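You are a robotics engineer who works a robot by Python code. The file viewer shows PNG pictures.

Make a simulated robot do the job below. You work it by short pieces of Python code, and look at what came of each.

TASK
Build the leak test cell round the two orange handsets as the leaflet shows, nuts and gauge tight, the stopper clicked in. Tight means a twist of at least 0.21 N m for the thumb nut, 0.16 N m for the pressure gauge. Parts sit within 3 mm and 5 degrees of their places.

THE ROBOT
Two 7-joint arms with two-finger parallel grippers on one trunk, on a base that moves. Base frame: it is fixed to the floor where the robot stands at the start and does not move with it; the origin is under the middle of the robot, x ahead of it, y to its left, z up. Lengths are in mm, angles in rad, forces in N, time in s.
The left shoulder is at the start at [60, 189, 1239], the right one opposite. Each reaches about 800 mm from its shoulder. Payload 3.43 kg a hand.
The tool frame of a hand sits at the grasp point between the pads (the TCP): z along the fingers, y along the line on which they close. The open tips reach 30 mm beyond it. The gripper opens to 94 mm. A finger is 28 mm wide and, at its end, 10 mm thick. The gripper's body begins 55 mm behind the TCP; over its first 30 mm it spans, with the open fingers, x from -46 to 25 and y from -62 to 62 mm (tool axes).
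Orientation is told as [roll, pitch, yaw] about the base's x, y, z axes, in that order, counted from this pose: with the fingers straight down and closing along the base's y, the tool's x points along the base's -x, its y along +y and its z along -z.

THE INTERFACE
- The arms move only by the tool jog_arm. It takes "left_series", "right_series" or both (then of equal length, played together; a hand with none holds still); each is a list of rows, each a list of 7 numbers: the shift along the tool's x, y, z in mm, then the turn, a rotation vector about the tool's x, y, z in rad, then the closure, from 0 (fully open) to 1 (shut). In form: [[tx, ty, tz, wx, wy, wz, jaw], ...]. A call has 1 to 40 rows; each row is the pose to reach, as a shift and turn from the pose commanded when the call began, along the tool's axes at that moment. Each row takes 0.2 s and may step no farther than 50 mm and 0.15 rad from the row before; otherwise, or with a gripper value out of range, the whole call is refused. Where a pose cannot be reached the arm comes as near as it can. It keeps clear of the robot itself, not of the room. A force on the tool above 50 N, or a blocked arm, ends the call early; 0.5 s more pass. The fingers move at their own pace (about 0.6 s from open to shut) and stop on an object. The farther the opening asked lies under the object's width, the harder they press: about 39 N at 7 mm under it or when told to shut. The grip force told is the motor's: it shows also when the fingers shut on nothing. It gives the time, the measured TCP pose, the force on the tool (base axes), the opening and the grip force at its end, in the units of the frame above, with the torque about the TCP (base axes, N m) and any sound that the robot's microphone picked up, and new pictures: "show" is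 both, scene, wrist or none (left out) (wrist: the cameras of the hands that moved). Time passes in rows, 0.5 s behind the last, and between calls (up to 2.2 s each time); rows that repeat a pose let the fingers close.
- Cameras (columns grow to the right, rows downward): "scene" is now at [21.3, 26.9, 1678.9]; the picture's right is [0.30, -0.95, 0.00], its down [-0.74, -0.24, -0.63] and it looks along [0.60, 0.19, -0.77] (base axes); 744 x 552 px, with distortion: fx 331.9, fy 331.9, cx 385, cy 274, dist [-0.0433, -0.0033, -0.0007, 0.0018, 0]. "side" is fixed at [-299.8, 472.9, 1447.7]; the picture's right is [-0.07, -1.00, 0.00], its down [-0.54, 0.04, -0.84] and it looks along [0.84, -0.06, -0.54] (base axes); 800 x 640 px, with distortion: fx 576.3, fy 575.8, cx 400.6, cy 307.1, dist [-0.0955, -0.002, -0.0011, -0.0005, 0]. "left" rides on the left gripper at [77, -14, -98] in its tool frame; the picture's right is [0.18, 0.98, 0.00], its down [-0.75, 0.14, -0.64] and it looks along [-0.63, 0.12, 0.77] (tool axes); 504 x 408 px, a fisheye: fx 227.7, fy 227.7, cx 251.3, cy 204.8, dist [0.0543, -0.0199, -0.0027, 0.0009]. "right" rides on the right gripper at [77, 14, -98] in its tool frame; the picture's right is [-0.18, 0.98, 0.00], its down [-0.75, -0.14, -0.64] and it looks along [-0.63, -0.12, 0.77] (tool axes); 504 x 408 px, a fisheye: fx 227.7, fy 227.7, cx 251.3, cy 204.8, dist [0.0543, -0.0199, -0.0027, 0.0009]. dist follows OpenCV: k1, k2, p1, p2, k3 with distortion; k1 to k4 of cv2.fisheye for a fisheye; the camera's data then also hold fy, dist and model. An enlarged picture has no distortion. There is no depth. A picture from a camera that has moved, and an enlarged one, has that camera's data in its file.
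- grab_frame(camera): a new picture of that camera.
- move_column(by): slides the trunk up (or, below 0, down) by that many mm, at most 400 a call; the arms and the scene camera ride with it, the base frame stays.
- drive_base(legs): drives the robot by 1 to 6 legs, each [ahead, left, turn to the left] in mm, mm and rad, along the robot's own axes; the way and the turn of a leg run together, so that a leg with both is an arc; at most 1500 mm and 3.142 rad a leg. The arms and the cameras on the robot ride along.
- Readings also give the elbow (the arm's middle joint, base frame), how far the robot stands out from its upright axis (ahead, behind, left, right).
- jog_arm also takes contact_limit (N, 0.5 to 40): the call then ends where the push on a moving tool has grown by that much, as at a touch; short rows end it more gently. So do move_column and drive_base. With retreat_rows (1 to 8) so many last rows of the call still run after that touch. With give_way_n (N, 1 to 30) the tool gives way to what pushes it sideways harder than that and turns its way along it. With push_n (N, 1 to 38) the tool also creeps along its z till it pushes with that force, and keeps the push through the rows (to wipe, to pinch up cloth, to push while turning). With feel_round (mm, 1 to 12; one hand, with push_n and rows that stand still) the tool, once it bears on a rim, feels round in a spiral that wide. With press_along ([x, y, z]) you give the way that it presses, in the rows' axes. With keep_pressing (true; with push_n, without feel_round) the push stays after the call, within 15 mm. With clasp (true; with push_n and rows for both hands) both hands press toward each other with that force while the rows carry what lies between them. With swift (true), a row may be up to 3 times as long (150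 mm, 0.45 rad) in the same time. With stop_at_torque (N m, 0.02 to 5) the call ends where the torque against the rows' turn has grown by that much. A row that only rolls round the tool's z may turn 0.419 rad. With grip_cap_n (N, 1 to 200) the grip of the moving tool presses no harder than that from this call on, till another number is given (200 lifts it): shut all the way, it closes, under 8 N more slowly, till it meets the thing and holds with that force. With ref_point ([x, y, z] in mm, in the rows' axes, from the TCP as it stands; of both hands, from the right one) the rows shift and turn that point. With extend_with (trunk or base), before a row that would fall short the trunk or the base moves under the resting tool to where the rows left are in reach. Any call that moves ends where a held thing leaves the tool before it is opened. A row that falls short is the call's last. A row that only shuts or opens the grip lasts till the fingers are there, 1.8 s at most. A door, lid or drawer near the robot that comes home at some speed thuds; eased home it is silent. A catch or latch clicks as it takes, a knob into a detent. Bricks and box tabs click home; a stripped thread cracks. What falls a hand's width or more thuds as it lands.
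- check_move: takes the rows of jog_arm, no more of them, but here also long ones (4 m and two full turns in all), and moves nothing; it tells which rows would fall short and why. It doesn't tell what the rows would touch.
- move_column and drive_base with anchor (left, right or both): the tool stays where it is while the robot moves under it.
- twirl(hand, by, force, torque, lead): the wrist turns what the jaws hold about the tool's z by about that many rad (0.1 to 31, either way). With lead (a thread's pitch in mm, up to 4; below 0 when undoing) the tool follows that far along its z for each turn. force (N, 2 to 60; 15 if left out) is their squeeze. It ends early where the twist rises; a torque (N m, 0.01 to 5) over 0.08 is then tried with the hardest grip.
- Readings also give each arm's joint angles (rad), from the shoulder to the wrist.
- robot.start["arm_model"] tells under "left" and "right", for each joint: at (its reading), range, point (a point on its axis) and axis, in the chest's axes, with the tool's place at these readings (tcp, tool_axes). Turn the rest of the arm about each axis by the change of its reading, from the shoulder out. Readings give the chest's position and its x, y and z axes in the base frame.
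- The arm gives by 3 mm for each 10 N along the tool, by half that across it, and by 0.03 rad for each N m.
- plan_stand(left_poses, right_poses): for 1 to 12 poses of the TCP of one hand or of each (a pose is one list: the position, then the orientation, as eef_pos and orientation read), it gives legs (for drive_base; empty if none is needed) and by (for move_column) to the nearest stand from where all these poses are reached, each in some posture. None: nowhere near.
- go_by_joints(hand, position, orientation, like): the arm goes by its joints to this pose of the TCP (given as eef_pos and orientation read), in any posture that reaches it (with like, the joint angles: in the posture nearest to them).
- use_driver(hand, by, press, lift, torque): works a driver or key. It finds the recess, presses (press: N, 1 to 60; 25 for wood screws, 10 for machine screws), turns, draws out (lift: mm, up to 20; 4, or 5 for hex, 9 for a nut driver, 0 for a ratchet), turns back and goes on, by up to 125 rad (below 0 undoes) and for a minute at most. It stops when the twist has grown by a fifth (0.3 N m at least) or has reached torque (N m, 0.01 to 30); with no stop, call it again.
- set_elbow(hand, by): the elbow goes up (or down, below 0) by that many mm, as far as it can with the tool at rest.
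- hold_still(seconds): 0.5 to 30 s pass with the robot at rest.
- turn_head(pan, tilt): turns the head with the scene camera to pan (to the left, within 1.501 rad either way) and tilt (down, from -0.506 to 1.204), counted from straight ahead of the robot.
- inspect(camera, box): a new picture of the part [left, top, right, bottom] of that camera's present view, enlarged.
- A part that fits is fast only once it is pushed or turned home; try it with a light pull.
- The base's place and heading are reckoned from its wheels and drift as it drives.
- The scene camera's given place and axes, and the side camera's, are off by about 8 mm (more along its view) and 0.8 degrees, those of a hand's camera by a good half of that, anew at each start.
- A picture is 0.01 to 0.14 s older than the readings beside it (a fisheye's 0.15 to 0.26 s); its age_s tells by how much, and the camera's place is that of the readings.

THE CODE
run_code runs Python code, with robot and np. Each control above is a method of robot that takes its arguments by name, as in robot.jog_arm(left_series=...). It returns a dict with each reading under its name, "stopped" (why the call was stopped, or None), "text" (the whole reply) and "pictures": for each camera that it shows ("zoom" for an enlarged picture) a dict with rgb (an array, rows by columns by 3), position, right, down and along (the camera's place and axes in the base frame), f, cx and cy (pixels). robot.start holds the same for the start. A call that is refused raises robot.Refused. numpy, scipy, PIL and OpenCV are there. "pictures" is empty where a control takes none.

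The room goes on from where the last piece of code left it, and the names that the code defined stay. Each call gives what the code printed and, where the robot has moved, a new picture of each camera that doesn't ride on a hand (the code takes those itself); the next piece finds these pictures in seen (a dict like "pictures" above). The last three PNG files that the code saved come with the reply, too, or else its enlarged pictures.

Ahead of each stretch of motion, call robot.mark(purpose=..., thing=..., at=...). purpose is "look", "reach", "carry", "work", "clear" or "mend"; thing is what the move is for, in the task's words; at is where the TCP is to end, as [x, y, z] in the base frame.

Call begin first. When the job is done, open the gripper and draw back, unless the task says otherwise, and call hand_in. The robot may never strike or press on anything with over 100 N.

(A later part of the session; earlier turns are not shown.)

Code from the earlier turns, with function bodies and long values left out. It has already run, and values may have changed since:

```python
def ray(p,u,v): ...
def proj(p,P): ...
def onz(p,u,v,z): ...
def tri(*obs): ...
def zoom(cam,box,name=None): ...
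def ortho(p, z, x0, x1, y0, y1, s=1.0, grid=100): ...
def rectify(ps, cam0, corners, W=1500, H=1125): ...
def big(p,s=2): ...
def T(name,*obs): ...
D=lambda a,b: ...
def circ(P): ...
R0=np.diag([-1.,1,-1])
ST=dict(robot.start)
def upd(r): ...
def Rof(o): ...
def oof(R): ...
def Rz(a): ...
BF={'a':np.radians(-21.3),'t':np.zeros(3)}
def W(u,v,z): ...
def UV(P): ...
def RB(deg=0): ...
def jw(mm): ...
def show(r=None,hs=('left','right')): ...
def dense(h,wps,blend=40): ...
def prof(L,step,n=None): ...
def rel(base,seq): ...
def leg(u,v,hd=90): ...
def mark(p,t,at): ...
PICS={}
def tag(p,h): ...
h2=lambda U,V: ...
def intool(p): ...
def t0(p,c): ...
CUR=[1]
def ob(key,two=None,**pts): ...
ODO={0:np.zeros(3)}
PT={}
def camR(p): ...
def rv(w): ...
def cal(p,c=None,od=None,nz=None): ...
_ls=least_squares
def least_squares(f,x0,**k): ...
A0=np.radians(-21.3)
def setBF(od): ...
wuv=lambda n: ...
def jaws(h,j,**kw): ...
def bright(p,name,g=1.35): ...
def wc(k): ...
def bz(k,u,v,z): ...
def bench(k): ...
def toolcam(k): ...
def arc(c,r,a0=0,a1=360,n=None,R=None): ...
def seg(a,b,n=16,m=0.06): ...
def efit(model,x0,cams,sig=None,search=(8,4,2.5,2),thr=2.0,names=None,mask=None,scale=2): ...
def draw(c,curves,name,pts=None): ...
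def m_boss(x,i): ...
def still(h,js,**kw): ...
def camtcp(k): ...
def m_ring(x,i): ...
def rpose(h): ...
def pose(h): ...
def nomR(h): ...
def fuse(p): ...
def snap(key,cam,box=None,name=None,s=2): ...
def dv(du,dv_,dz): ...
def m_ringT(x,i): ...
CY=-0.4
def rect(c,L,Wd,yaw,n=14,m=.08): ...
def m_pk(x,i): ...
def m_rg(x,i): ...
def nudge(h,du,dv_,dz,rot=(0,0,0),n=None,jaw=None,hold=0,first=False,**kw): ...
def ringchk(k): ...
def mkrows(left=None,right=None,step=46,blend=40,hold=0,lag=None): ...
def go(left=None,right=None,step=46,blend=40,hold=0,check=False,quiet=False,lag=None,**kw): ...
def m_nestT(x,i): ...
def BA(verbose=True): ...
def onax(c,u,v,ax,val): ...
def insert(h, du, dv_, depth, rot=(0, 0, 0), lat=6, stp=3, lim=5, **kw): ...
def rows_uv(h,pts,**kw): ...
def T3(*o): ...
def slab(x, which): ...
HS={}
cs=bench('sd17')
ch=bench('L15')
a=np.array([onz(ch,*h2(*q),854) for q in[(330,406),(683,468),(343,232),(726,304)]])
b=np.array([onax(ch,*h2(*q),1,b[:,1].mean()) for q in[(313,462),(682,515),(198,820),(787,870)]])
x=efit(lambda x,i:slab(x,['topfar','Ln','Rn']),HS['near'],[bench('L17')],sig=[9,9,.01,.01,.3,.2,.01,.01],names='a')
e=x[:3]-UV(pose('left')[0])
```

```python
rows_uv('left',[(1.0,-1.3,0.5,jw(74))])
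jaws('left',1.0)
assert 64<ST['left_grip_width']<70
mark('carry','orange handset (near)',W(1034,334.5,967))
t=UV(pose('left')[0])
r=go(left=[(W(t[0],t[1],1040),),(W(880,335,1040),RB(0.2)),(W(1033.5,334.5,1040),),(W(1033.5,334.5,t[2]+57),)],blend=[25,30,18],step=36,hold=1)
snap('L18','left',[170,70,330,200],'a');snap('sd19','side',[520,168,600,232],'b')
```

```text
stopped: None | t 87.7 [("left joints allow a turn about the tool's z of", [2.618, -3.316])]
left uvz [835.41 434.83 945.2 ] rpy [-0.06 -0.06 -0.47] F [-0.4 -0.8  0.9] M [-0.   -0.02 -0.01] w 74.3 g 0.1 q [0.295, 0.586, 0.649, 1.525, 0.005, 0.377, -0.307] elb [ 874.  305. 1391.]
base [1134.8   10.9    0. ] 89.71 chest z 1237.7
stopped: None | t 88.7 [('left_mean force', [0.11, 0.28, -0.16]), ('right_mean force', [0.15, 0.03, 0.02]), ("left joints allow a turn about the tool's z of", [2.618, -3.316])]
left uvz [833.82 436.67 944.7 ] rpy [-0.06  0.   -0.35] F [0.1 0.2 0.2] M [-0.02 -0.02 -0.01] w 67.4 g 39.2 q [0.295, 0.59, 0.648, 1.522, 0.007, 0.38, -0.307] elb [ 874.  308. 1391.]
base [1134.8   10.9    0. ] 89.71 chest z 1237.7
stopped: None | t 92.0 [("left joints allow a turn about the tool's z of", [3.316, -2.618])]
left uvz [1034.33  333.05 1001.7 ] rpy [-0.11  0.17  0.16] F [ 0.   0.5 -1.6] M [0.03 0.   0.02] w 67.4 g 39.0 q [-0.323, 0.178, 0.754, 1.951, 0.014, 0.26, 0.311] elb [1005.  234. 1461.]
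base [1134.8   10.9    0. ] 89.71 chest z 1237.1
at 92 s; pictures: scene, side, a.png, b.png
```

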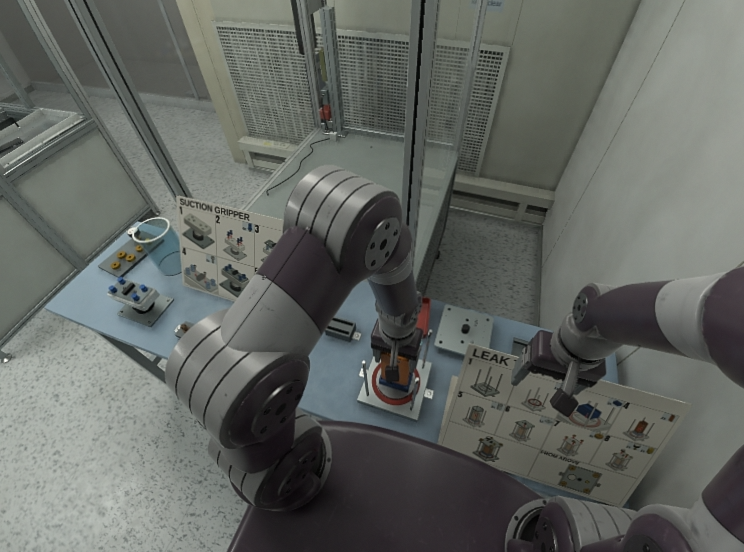

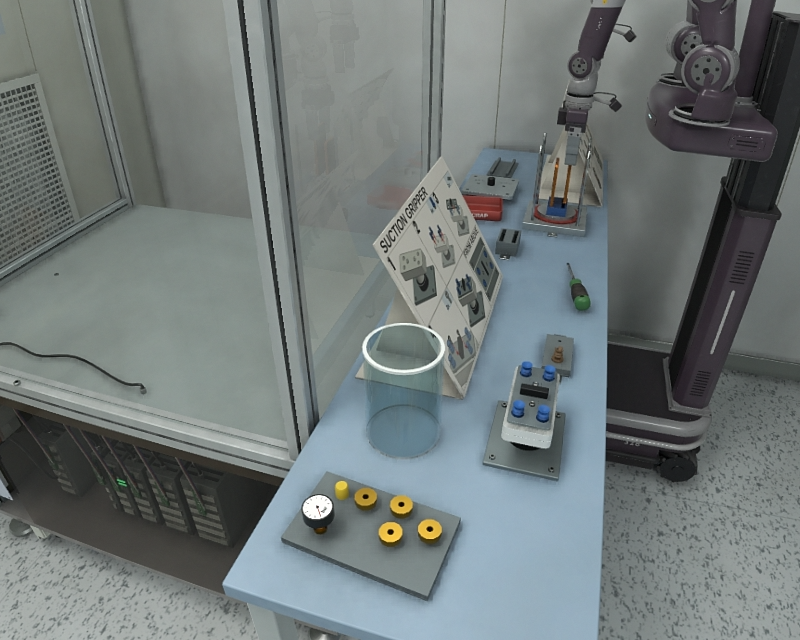

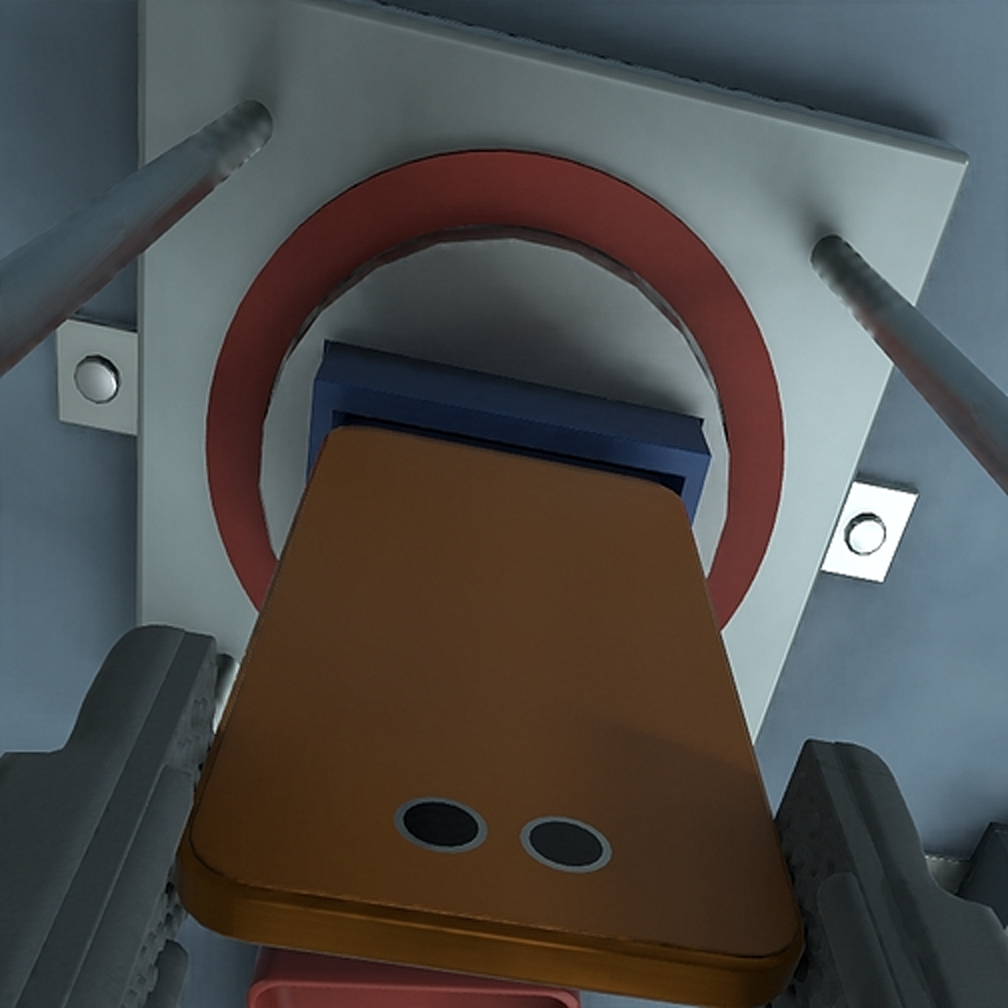

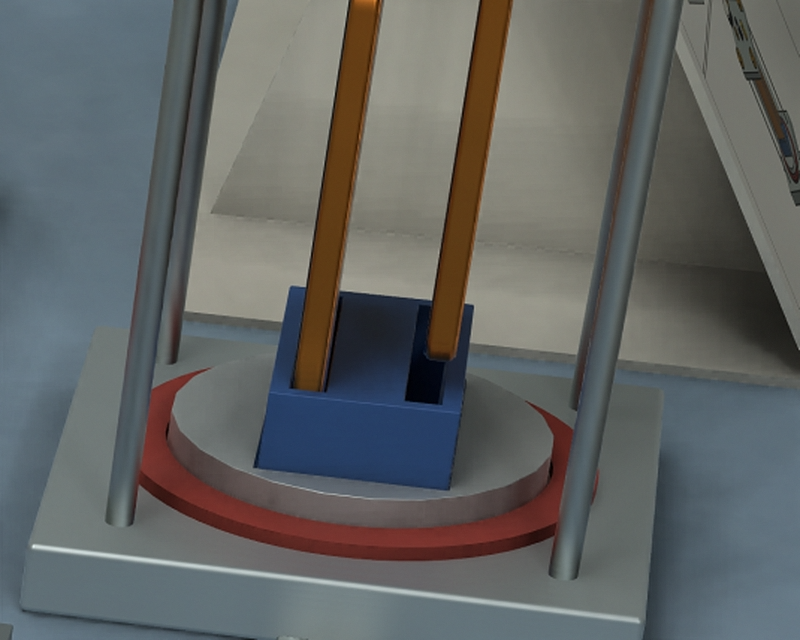

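```python
cs=bench('sd19');ch=bench('L18')
a=np.array([onz(cs,*q,854) for q in[(406,400),(442,404)]])
b=np.array([onax(cs,*q,0,a[0,0]+1) for q in[(427,343),(457,346)]]);ev=(b-a).mean(0)[1]
a=np.array([onz(ch,*h2(*q),854) for q in[(334,409),(687,477)]]);print(a)
b=np.array([onz(ch,*h2(*q),861) for q in[(400,430),(620,472)]]);print(b)
b=np.array([onax(ch,*h2(*q),1,b[:,1].mean()) for q in[(317,462),(688,518)]]);eu=(b-a).mean(0)[0];print(eu,ev)
assert abs(eu)<3 and abs(ev)<3
r=insert('left',-eu*.8,-ev*.85,40,lat=3,stp=3,lim=4)
snap('L19','left',[170,70,330,200],'a');snap('sd20','side',[520,168,600,232],'b')
```

```text
[[1068.325  330.028  854.   ]
 [ 998.47   329.501  854.   ]]
[[1055.207  329.221  861.   ]
 [1012.752  328.863  861.   ]]
0.9791161972749478 -2.1713665791452854
stopped: stopped in row 14 (left hand): the force on the tool changed by as much as was asked; the commanded pose now lies on the row's line, as far along as the tool got | t 95.5 [("left joints allow a turn about the tool's z of", [3.316, -2.618]), ('stopped in row 14 (left hand)', "the force on the tool changed by as much as was asked; the commanded pose now lies on the row's line, as far along as the tool got")]
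left uvz [1033.75  334.22  965.2 ] rpy [0.   0.17 0.16] F [-0.1 -0.7 -0.7] M [-0.01  0.03  0.02] w 67.4 g 38.8 q [-0.318, 0.288, 0.808, 1.881, 0.017, 0.166, 0.302] elb [1006.  261. 1432.]
base [1134.8   10.9    0. ] 89.71 chest z 1237.1
at 96 s; pictures: scene, side, a.png, b.png
```

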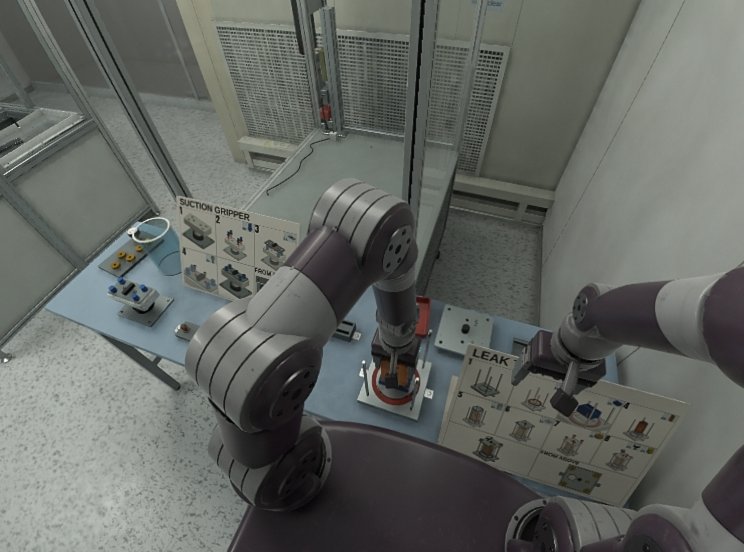

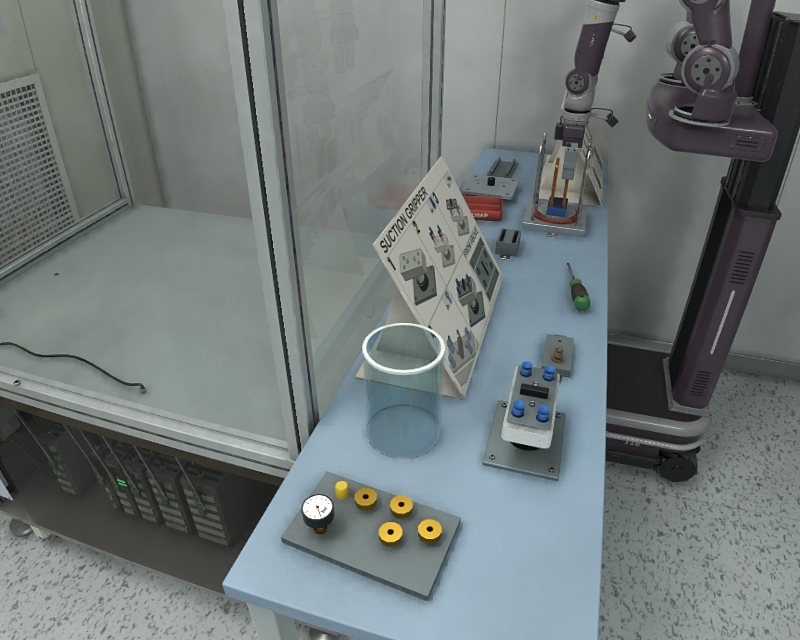

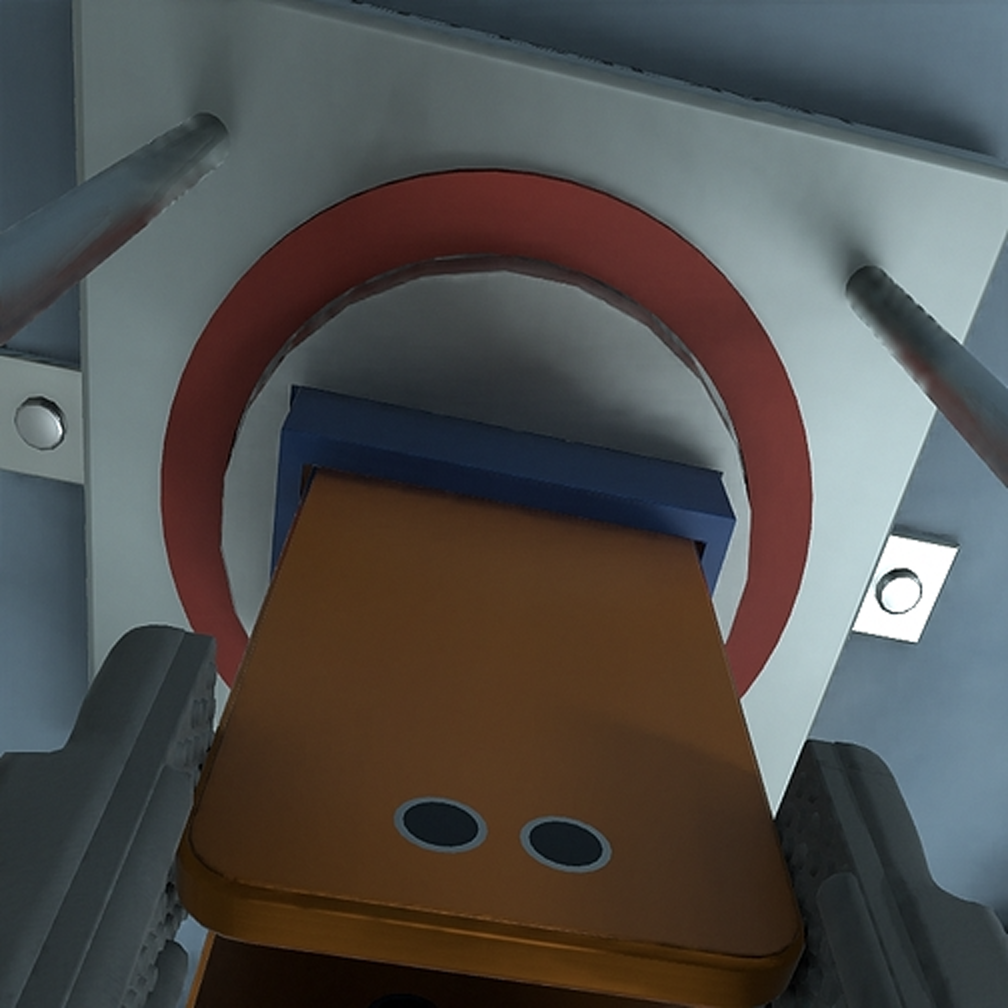

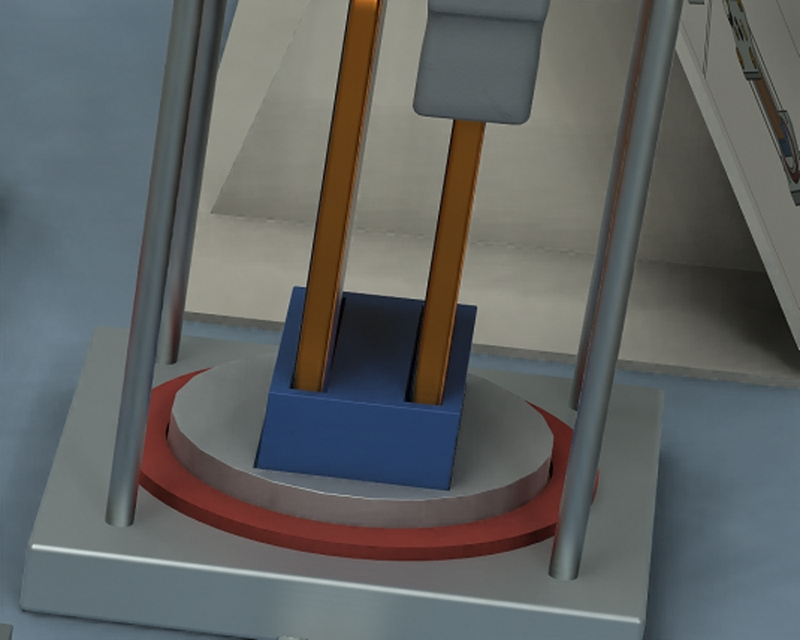

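```python
def m_tube(x,i):
    u,v,z,ro,ri=x
    return [arc((u,v,z),ro,0,356),arc((u,v,z),ri,0,356)]
c0=T3(('zd_tube',(394,132)),('sc1a',(509,100)));print(c0)
xt=efit(m_tube,[*c0[0],56.7,51.7],[bench('zd_tube'),bench('sc1a')],search=(6,4,3,2),names='ab')
mark('clear','orange handset (near)',W(1034,334,1075))
jaws('left',jw(82))
mark('reach','clear tube',W(xt[0],xt[1]-54,xt[2]-12))
r=go(left=[(W(1034,334.3,1090),),(W(835,470,1070),RB(-90),jw(30))],blend=25)
snap('sc5','scene',[345,310,450,420],'c')
if r['stopped'] is None:
    r=upd(robot.drive_base(legs=[leg(470,5)]));show(r);CUR[0]=3;ODO[3]=ODO[2].copy()
```

```text
(array([166.98, 517.68, 965.34]), [0.4, 0.4])
fit [166.65 517.94 965.95  57.23  51.77] n 344 med px 0.34 sd [0.04 0.03 0.04 0.02 0.02]
stopped: None | t 95.8 [('left_mean force', [-0.22, 0.33, -0.47]), ('right_mean force', [0.27, 0.13, 0.15]), ("left joints allow a turn about the tool's z of", [3.316, -2.618])]
left uvz [1033.22  335.3   964.1 ] rpy [0.   0.29 0.16] F [ 0.3 -0.4  0.6] M [0.02 0.01 0.04] w 82.3 g 0.1 q [-0.314, 0.29, 0.806, 1.88, 0.019, 0.169, 0.298] elb [1005.  264. 1433.]
base [1134.8   10.9    0. ] 89.71 chest z 1237.1
stopped: None | t 99.6 [("left joints allow a turn about the tool's z of", [1.047, -4.712])]
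left uvz [ 834.98  470.28 1071.3 ] rpy [  0.34  -0.23 -89.79] F [ 0.4 -0.1  1.2] M [0.01 0.01 0.  ] w 31.0 g 0.0 q [0.274, 0.417, 0.463, 1.536, 0.01, 0.719, -1.85] elb [ 888.  270. 1457.]
base [1134.8   10.9    0. ] 89.71 chest z 1237.2
stopped: None | t 103.4 []
left uvz [ 174.84  447.21 1071.5 ] rpy [  0.34  -0.17 -88.42] F [-0.1  0.7  0.4] M [ 0.03  0.03 -0.01] w 31.0 g 0.0 q [0.272, 0.417, 0.464, 1.538, 0.009, 0.717, -1.845] elb [ 234.  247. 1456.]
right uvz [ 643.54  298.44 1134.8 ] rpy [ 0.06 -0.11  1.31] F [-0.6  0.3  0.3] M [-0.01  0.01  0.01] w 72.7 g 0.0 q [-0.101, -0.091, 0.335, 2.285, -0.002, 0.609, 0.105] elb [ 665.  115. 1544.]
base [485.2  -7.1   0. ] 91.2 chest z 1238.1
at 103 s; pictures: scene, side, a.png, b.png, c.png
```

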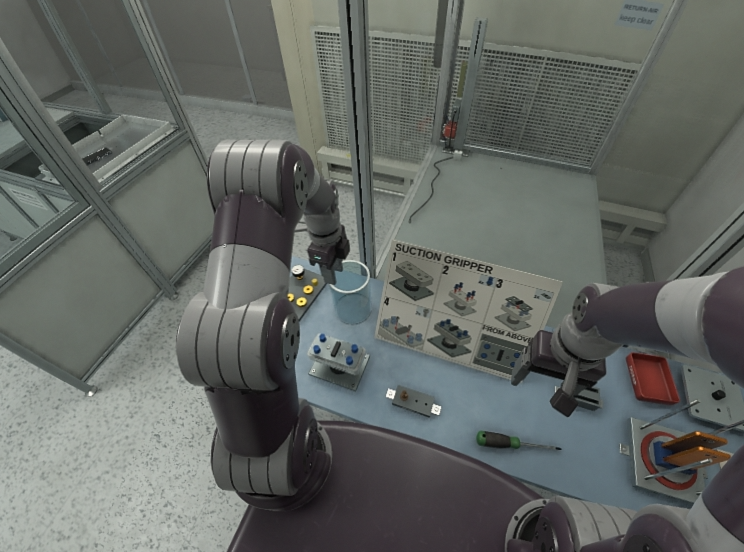

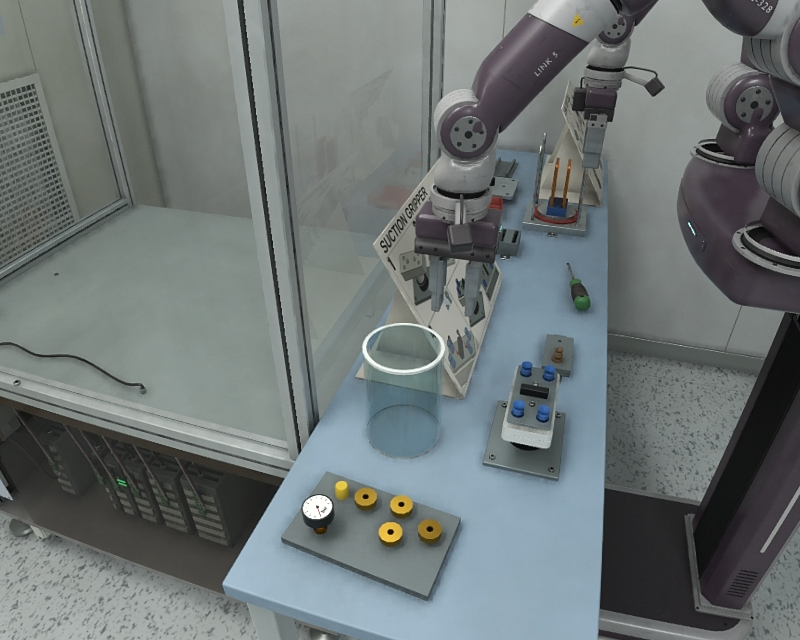

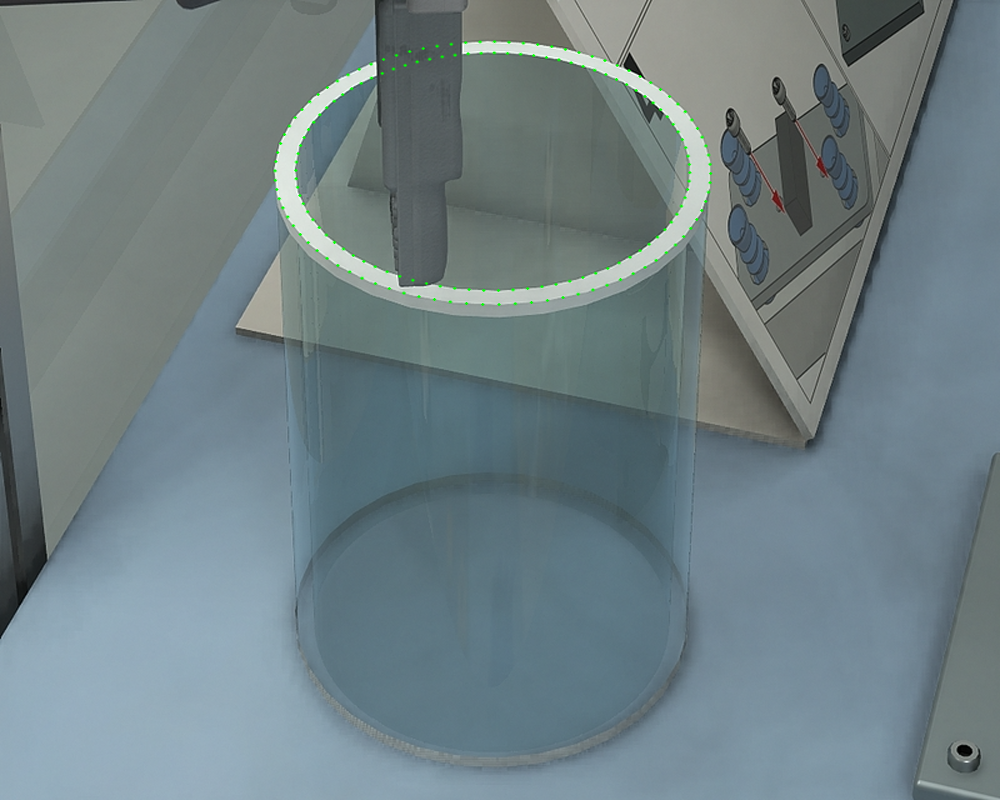

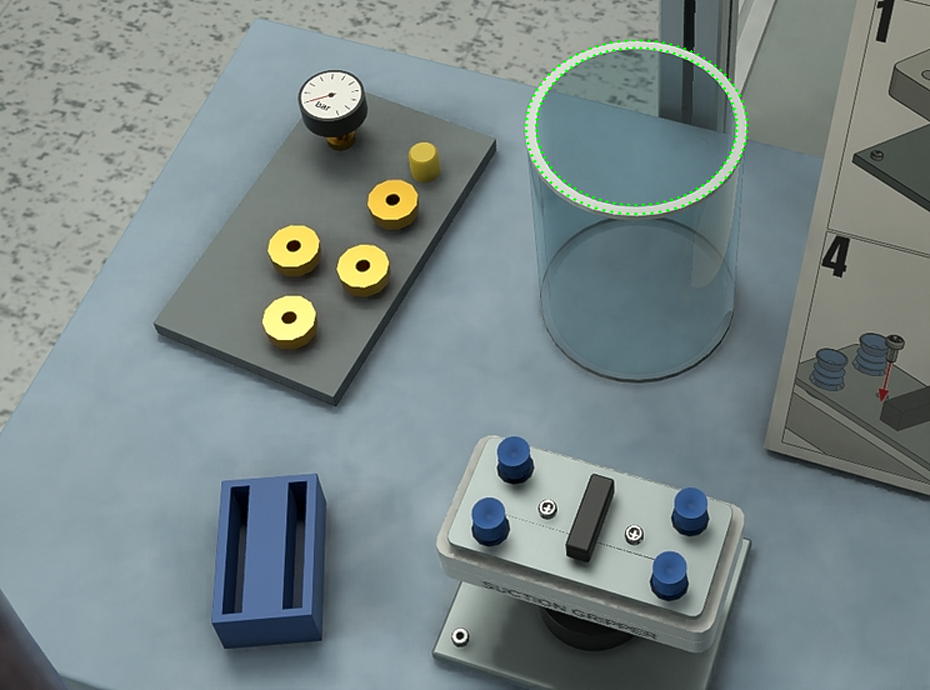

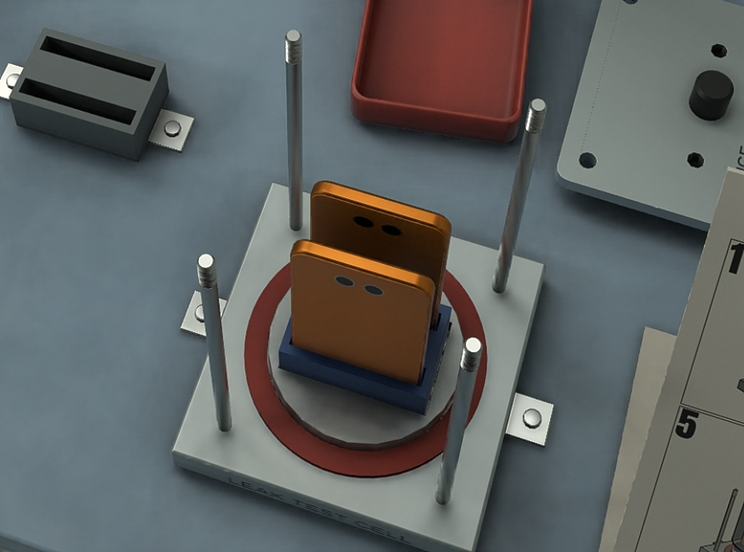

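```python
snap('L20','left',None,'a');snap('L20a','left',[170,0,400,200],'b');snap('sc6','scene',[275,250,400,400],'c')
```

```text
at 103 s; pictures: a.png, b.png, c.png
```

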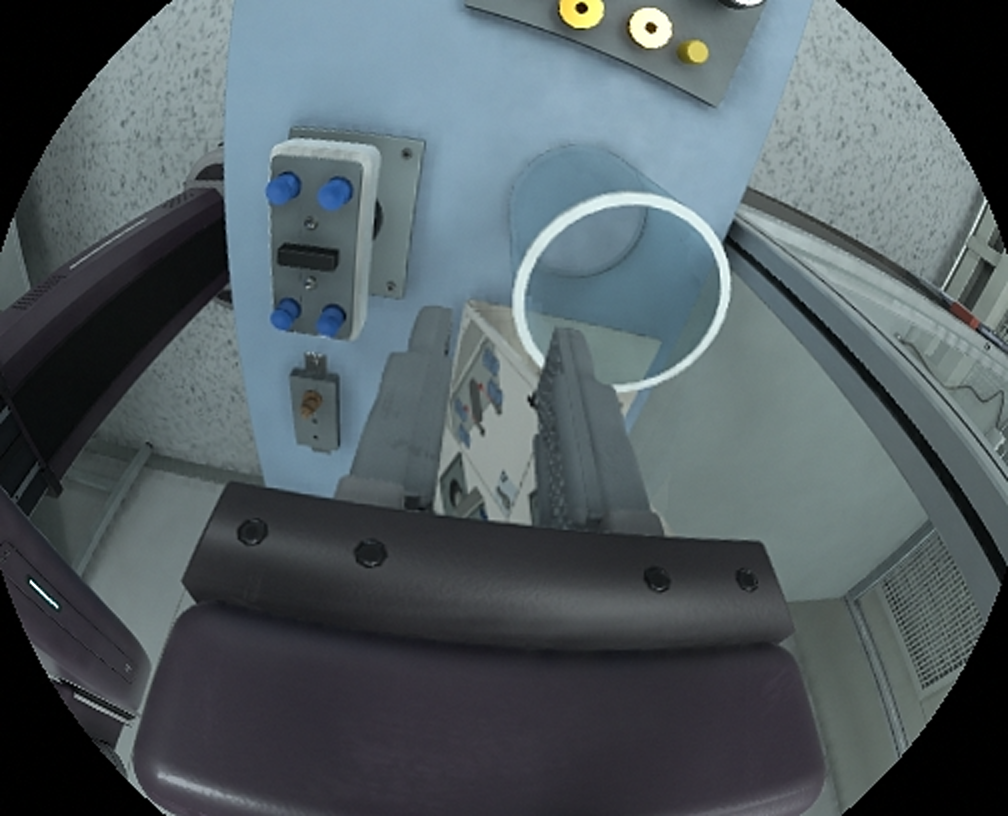

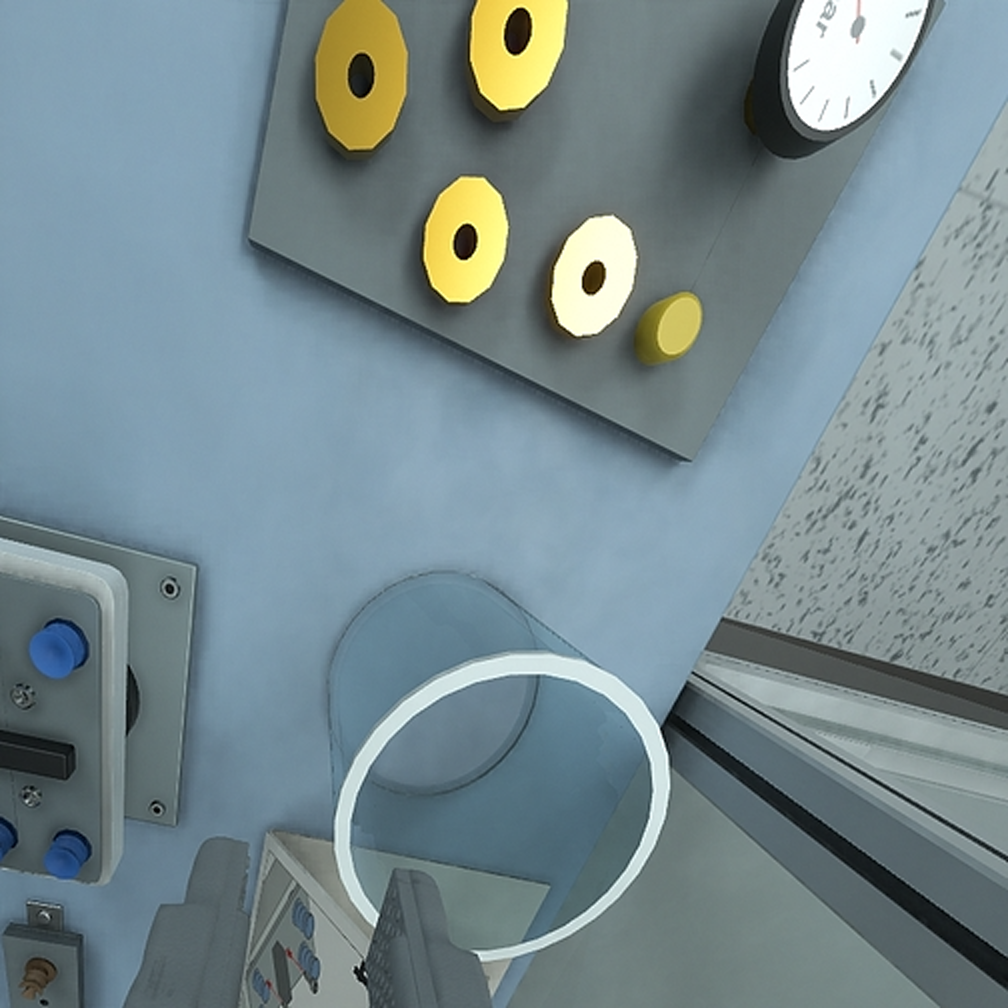

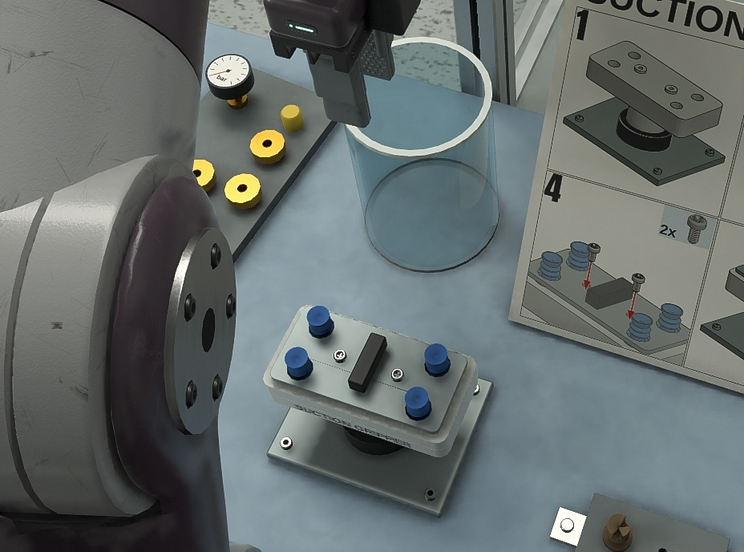

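```python
def loc(**pics):
    s=CUR[0]
    def res(o):
        out=[]
        for k,d in pics.items():
            p=PICS[k];hand=p['cam'] in('left','right')
            q=np.array([h2(*v) if hand else v for v in d.values()])
            out.append((proj(cal(p,od=o),[PT[n] for n in d])-q).ravel()*(1 if hand else .5))
        return np.concatenate(out)
    sol=_ls(res,ODO[s],x_scale=[1,1,.002],method='lm');ODO[s]=sol.x;setBF(sol.x);print('odo',sol.x,'res',sol.fun.round(1))
loc(L20a=dict(nut1=(361,75),nut2=(517,31),nut3=(465,241),nut4=(594,278),gauge=(857,27),td=(248,240),tc=(692,462),s2=(170,589)),sc6=dict(nut3=(242,188),nut4=(267,143.5),gauge=(228.5,71),s1=(286,442)))
x=efit(m_tube,xt,[bench('L20a')],sig=[9,9,9,.01,.01],search=(3,2.5,2))
show()
tg=np.array([x[0],x[1]-54.5,xt[2]-14])
mark('reach','clear tube',W(*tg))
r=go(left=[(W(tg[0],tg[1],1020),RB(-90)),(W(*tg),None,jw(24))],blend=20,step=28,hold=1)
snap('L21','left',[170,80,470,300],'a')
x=efit(m_tube,xt,[bench('L21')],sig=[9,9,9,.01,.01],search=(5,3,2.5,2),names='a');print(x[:3]-UV(pose('left')[0]))
```

```text
odo [10.967 -0.254  0.002] res [ 0.2  0.5  0.5  0.4  0.1  0.3 -0.5 -0.2 -0.4 -0.2  0.3 -0.9  0.3 -1.  -0.4 -0.8  0.9  0.3  0.8  0.3  0.5  0.3  1.   0.7]
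fit [167.88 517.71 966.08  57.23  51.76] n 167 med px 0.09 sd [0.05 0.06 0.13 0.01 0.01]
left uvz [ 162.59  450.13 1071.77] rpy [  0.4   -0.16 -88.62] F [-0.1  0.7  0.4] M [ 0.03  0.03 -0.01] w 31.0 g 0.0 q [0.272, 0.417, 0.464, 1.538, 0.009, 0.717, -1.845] elb [ 220.  250. 1456.]
right uvz [ 630.21  298.8  1134.8 ] rpy [ 0.06 -0.11  1.01] F [-0.6  0.3  0.3] M [-0.01  0.01  0.01] w 72.7 g 0.0 q [-0.101, -0.091, 0.335, 2.285, -0.002, 0.609, 0.105] elb [ 650.  115. 1544.]
base [470.2  -5.9   0. ] 90.89 chest z 1238.1
stopped: None | t 105.3 [("left joints allow a turn about the tool's z of", [1.047, -4.712])]
left uvz [168.05 464.44 950.8 ] rpy [  0.06  -0.23 -89.98] F [ 0.1 -0.3 -0.7] M [-0.01  0.02 -0.01] w 24.5 g 0.0 q [0.248, 0.707, 0.541, 1.384, 0.012, 0.508, -1.847] elb [ 209.  306. 1376.]
base [470.3  -6.    0. ] 90.89 chest z 1237.6
fit [165.87 517.18 965.64  57.22  51.77] n 145 med px 0.19 sd [0.03 0.05 0.06 0.01 0.01]
[-2.136 52.82  14.757]
at 105 s; pictures: scene, side, a.png
```

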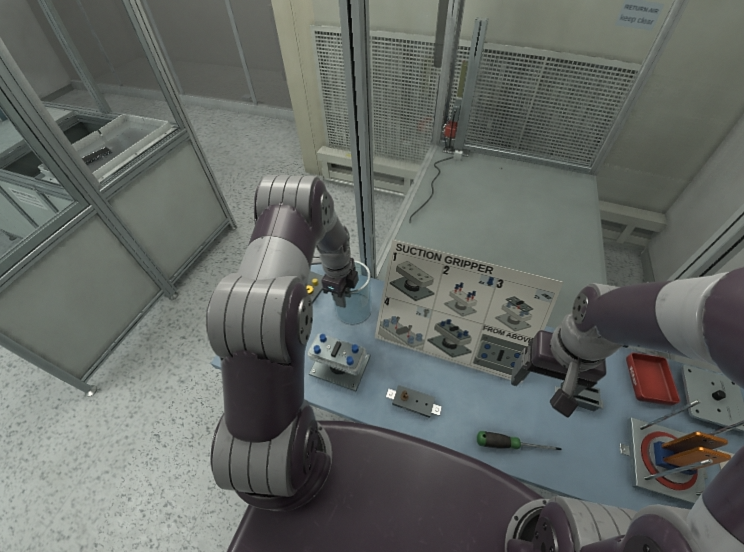

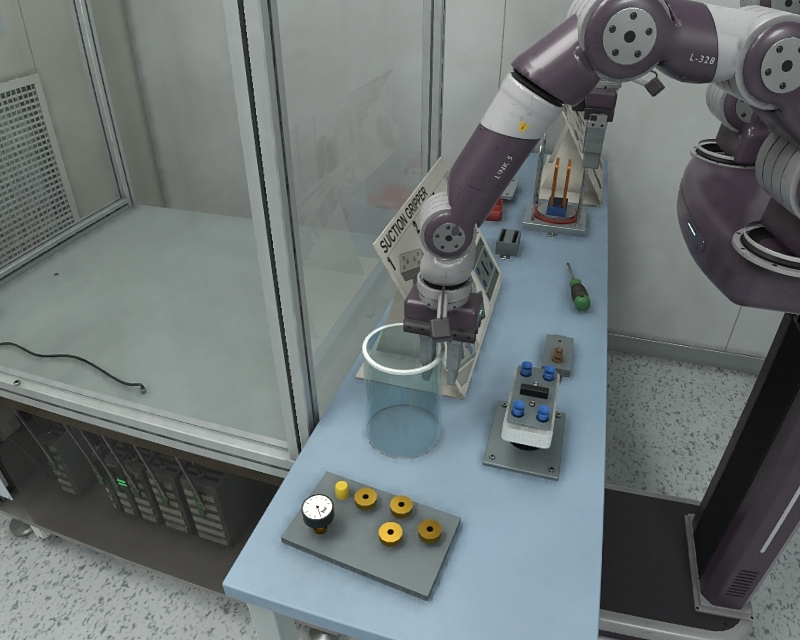

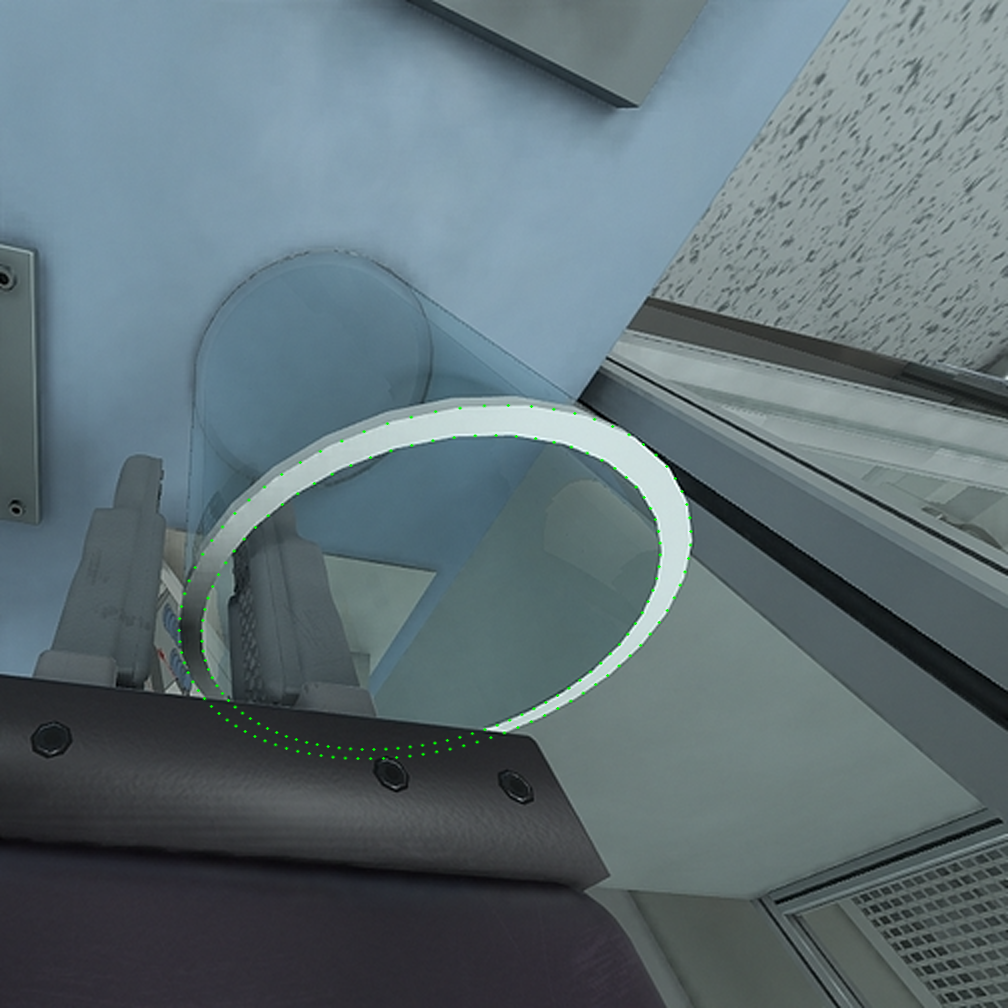

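```python
rows_uv('left',[(-2.0,-0.8,0,jw(18)),(-2.0,-0.8,0,jw(13))])
jaws('left',1.0)
assert 1<ST['left_grip_width']<10
def RF(ahead,left,z):
    x,y,a=ST['robot x, y, heading'];return np.array([x,y,0])+Rz(a)@np.array([ahead,left,z],float)
def RR(deg=0): return Rz(ST['robot x, y, heading'][2]+np.radians(deg))@R0
snap('L22','left',[170,80,470,300])
def m_tubeT(x,i):
    R=rv([np.radians(x[3]),np.radians(x[4]),0]);return [arc(x[:3],51.77,-110,140,R=R),arc(x[:3],57.23,-110,140,R=R)]
xT=efit(m_tubeT,[0,53.6,-15,0,0],[toolcam('L22')],search=(4,3,2))
mark('carry','clear tube',W(1033,296.4,975))
p,R=pose('left')
r=go(left=[(p+[0,0,170],),(RF(295,45,1205),RR(-90))],blend=60,step=36)
snap('L23','left',[170,80,470,300],'a')
xT=efit(m_tubeT,xT,[toolcam('L23')],search=(4,3,2),names='a')
```

```text
stopped: None | t 105.8 [("left joints allow a turn about the tool's z of", [1.047, -4.712])]
left uvz [165.99 463.95 950.5 ] rpy [  0.11  -0.46 -89.92] F [-0.1  0.1  0.5] M [-0.03  0.01  0.  ] w 13.4 g 0.1 q [0.257, 0.705, 0.541, 1.384, 0.012, 0.51, -1.855] elb [ 209.  304. 1377.]
base [470.3  -6.    0. ] 90.89 chest z 1237.6
stopped: None | t 106.4 [('left_mean force', [0.31, 0.34, 0.51]), ('right_mean force', [-0.01, 0.1, -0.09]), ("left joints allow a turn about the tool's z of", [1.047, -4.712])]
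left uvz [166.19 463.71 950.8 ] rpy [ -0.11  -0.11 -89.98] F [ 0.1  0.1 -0.3] M [ 0.01 -0.14  0.  ] w 8.8 g 38.5 q [0.255, 0.705, 0.541, 1.386, 0.003, 0.511, -1.843] elb [ 209.  305. 1378.]
base [470.3  -6.    0. ] 90.89 chest z 1237.6
fit [  1.36  52.49 -15.47   0.04   0.36] n 109 med px 0.17 sd [0.07 0.14 0.2  0.14 0.11]
stopped: None | t 110.2 [("left joints allow a turn about the tool's z of", [1.92, -4.014])]
left uvz [ 420.64  285.44 1206.2 ] rpy [ -0.46   0.11 -89.41] F [ 0.9 -0.3 -3.3] M [-0.19 -0.02  0.  ] w 8.8 g 39.4 q [-0.56, -0.138, 0.304, 2.065, 0.003, 0.918, -1.019] elb [ 299.   84. 1552.]
base [470.3  -6.    0. ] 90.89 chest z 1241.2
fit [  1.36  52.61 -14.97   0.49   0.42] n 113 med px 0.16 sd [0.07 0.14 0.2  0.14 0.11]
at 110 s; pictures: scene, side, a.png
```

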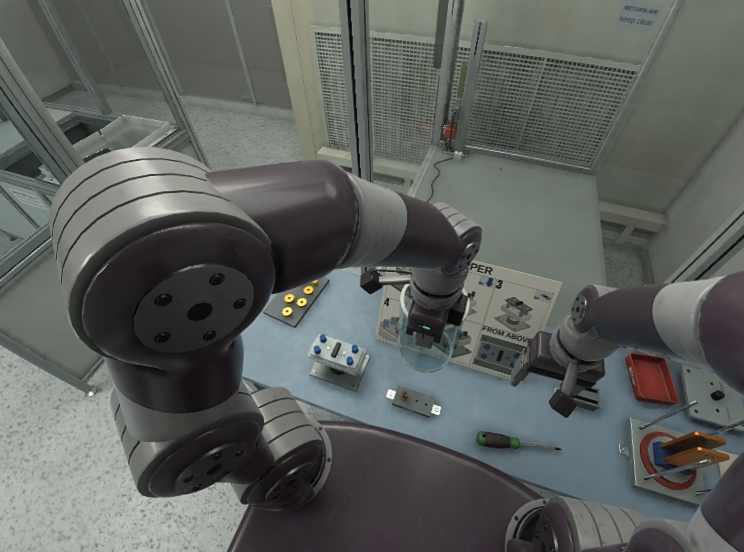

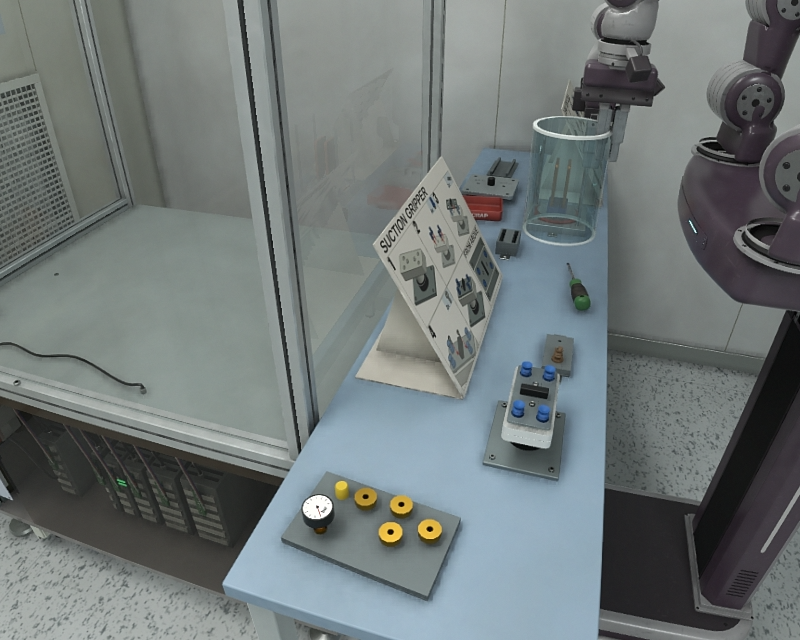

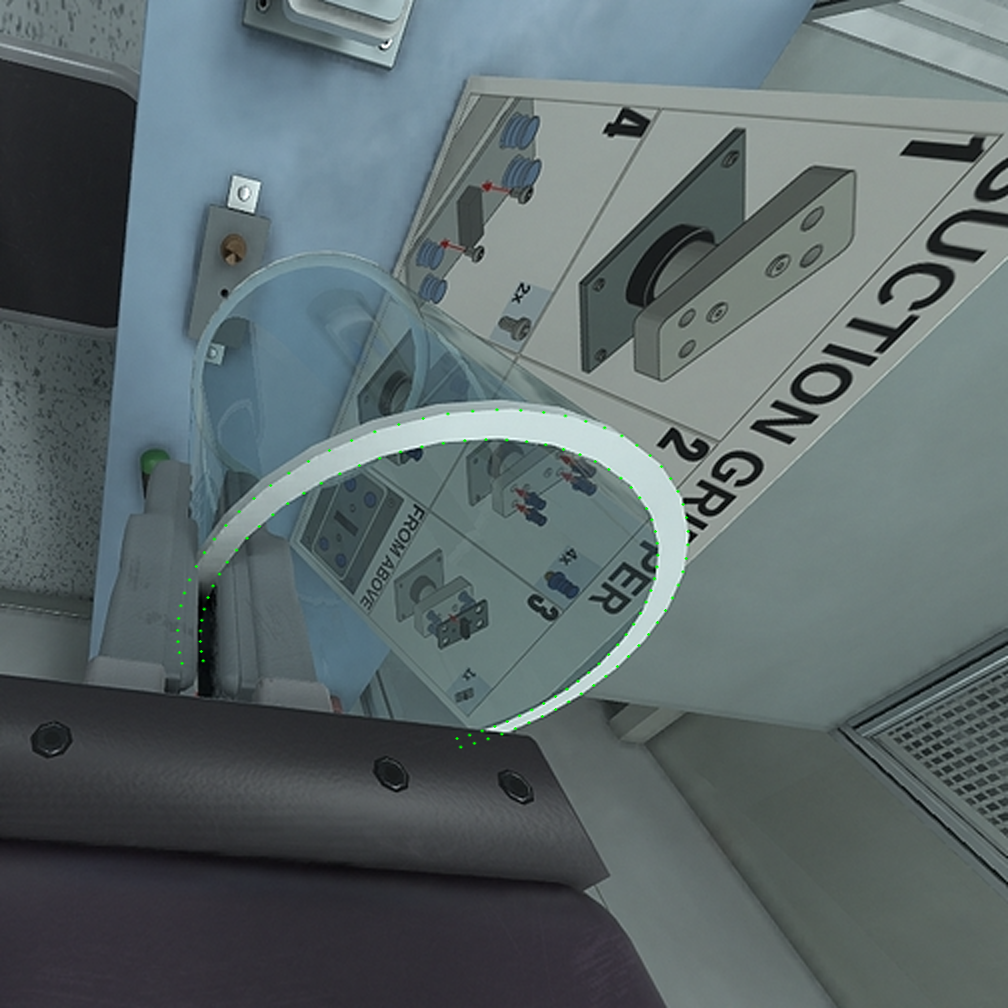

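```python
def m_tubeT(x,i):
    R=rv([np.radians(x[3]),np.radians(x[4]),0]);b=x[:3]+R@[0,0,166]
    return [arc(x[:3],51.77,-60,125,R=R),arc(x[:3],57.23,-60,125,R=R),arc(b,57.23,-85,50,R=R)]
xT=efit(m_tubeT,xT,[toolcam('L23')],search=(3,2,1.5),names='a')
def drive(u,v,hd=90):
    r=upd(robot.drive_base(legs=[leg(u,v,hd)]));CUR[0]+=1
    b=np.array([*ST['robot x, y, heading'][:2],0]);w=Rz(A0)@UV(b)
    ODO[CUR[0]]=np.array([*(w-b)[:2],A0-BF['a']]);setBF(ODO[CUR[0]]);show(r);return r
drive(1075,3)
snap('L24','left',[150,20,390,220],'b');snap('sc7','scene',[360,300,520,440],'c')
```

```text
fit [  1.24  52.96 -14.64   0.37   0.23] n 123 med px 0.15 sd [0.04 0.1  0.1  0.05 0.04]
stopped: None | t 114.1 []
left uvz [1020.36  301.07 1207.1 ] rpy [  0.17   0.17 -89.52] F [-0.2  0.5 -3.9] M [-0.16 -0.01 -0.01] w 8.8 g 39.0 q [-0.565, -0.143, 0.304, 2.068, -0.003, 0.911, -1.009] elb [ 899.   98. 1549.]
right uvz [1229.67  315.09 1134.7 ] rpy [ 0.06 -0.11  0.89] F [ 0.2 -0.3  0. ] M [-0.02 -0.03  0.01] w 72.7 g 0.0 q [-0.101, -0.145, 0.438, 2.229, -0.002, 0.616, 0.103] elb [1251.  132. 1537.]
base [1070.1    9.2    0. ] 91.06 chest z 1240.7
at 114 s; pictures: scene, side, a.png, b.png, c.png
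```

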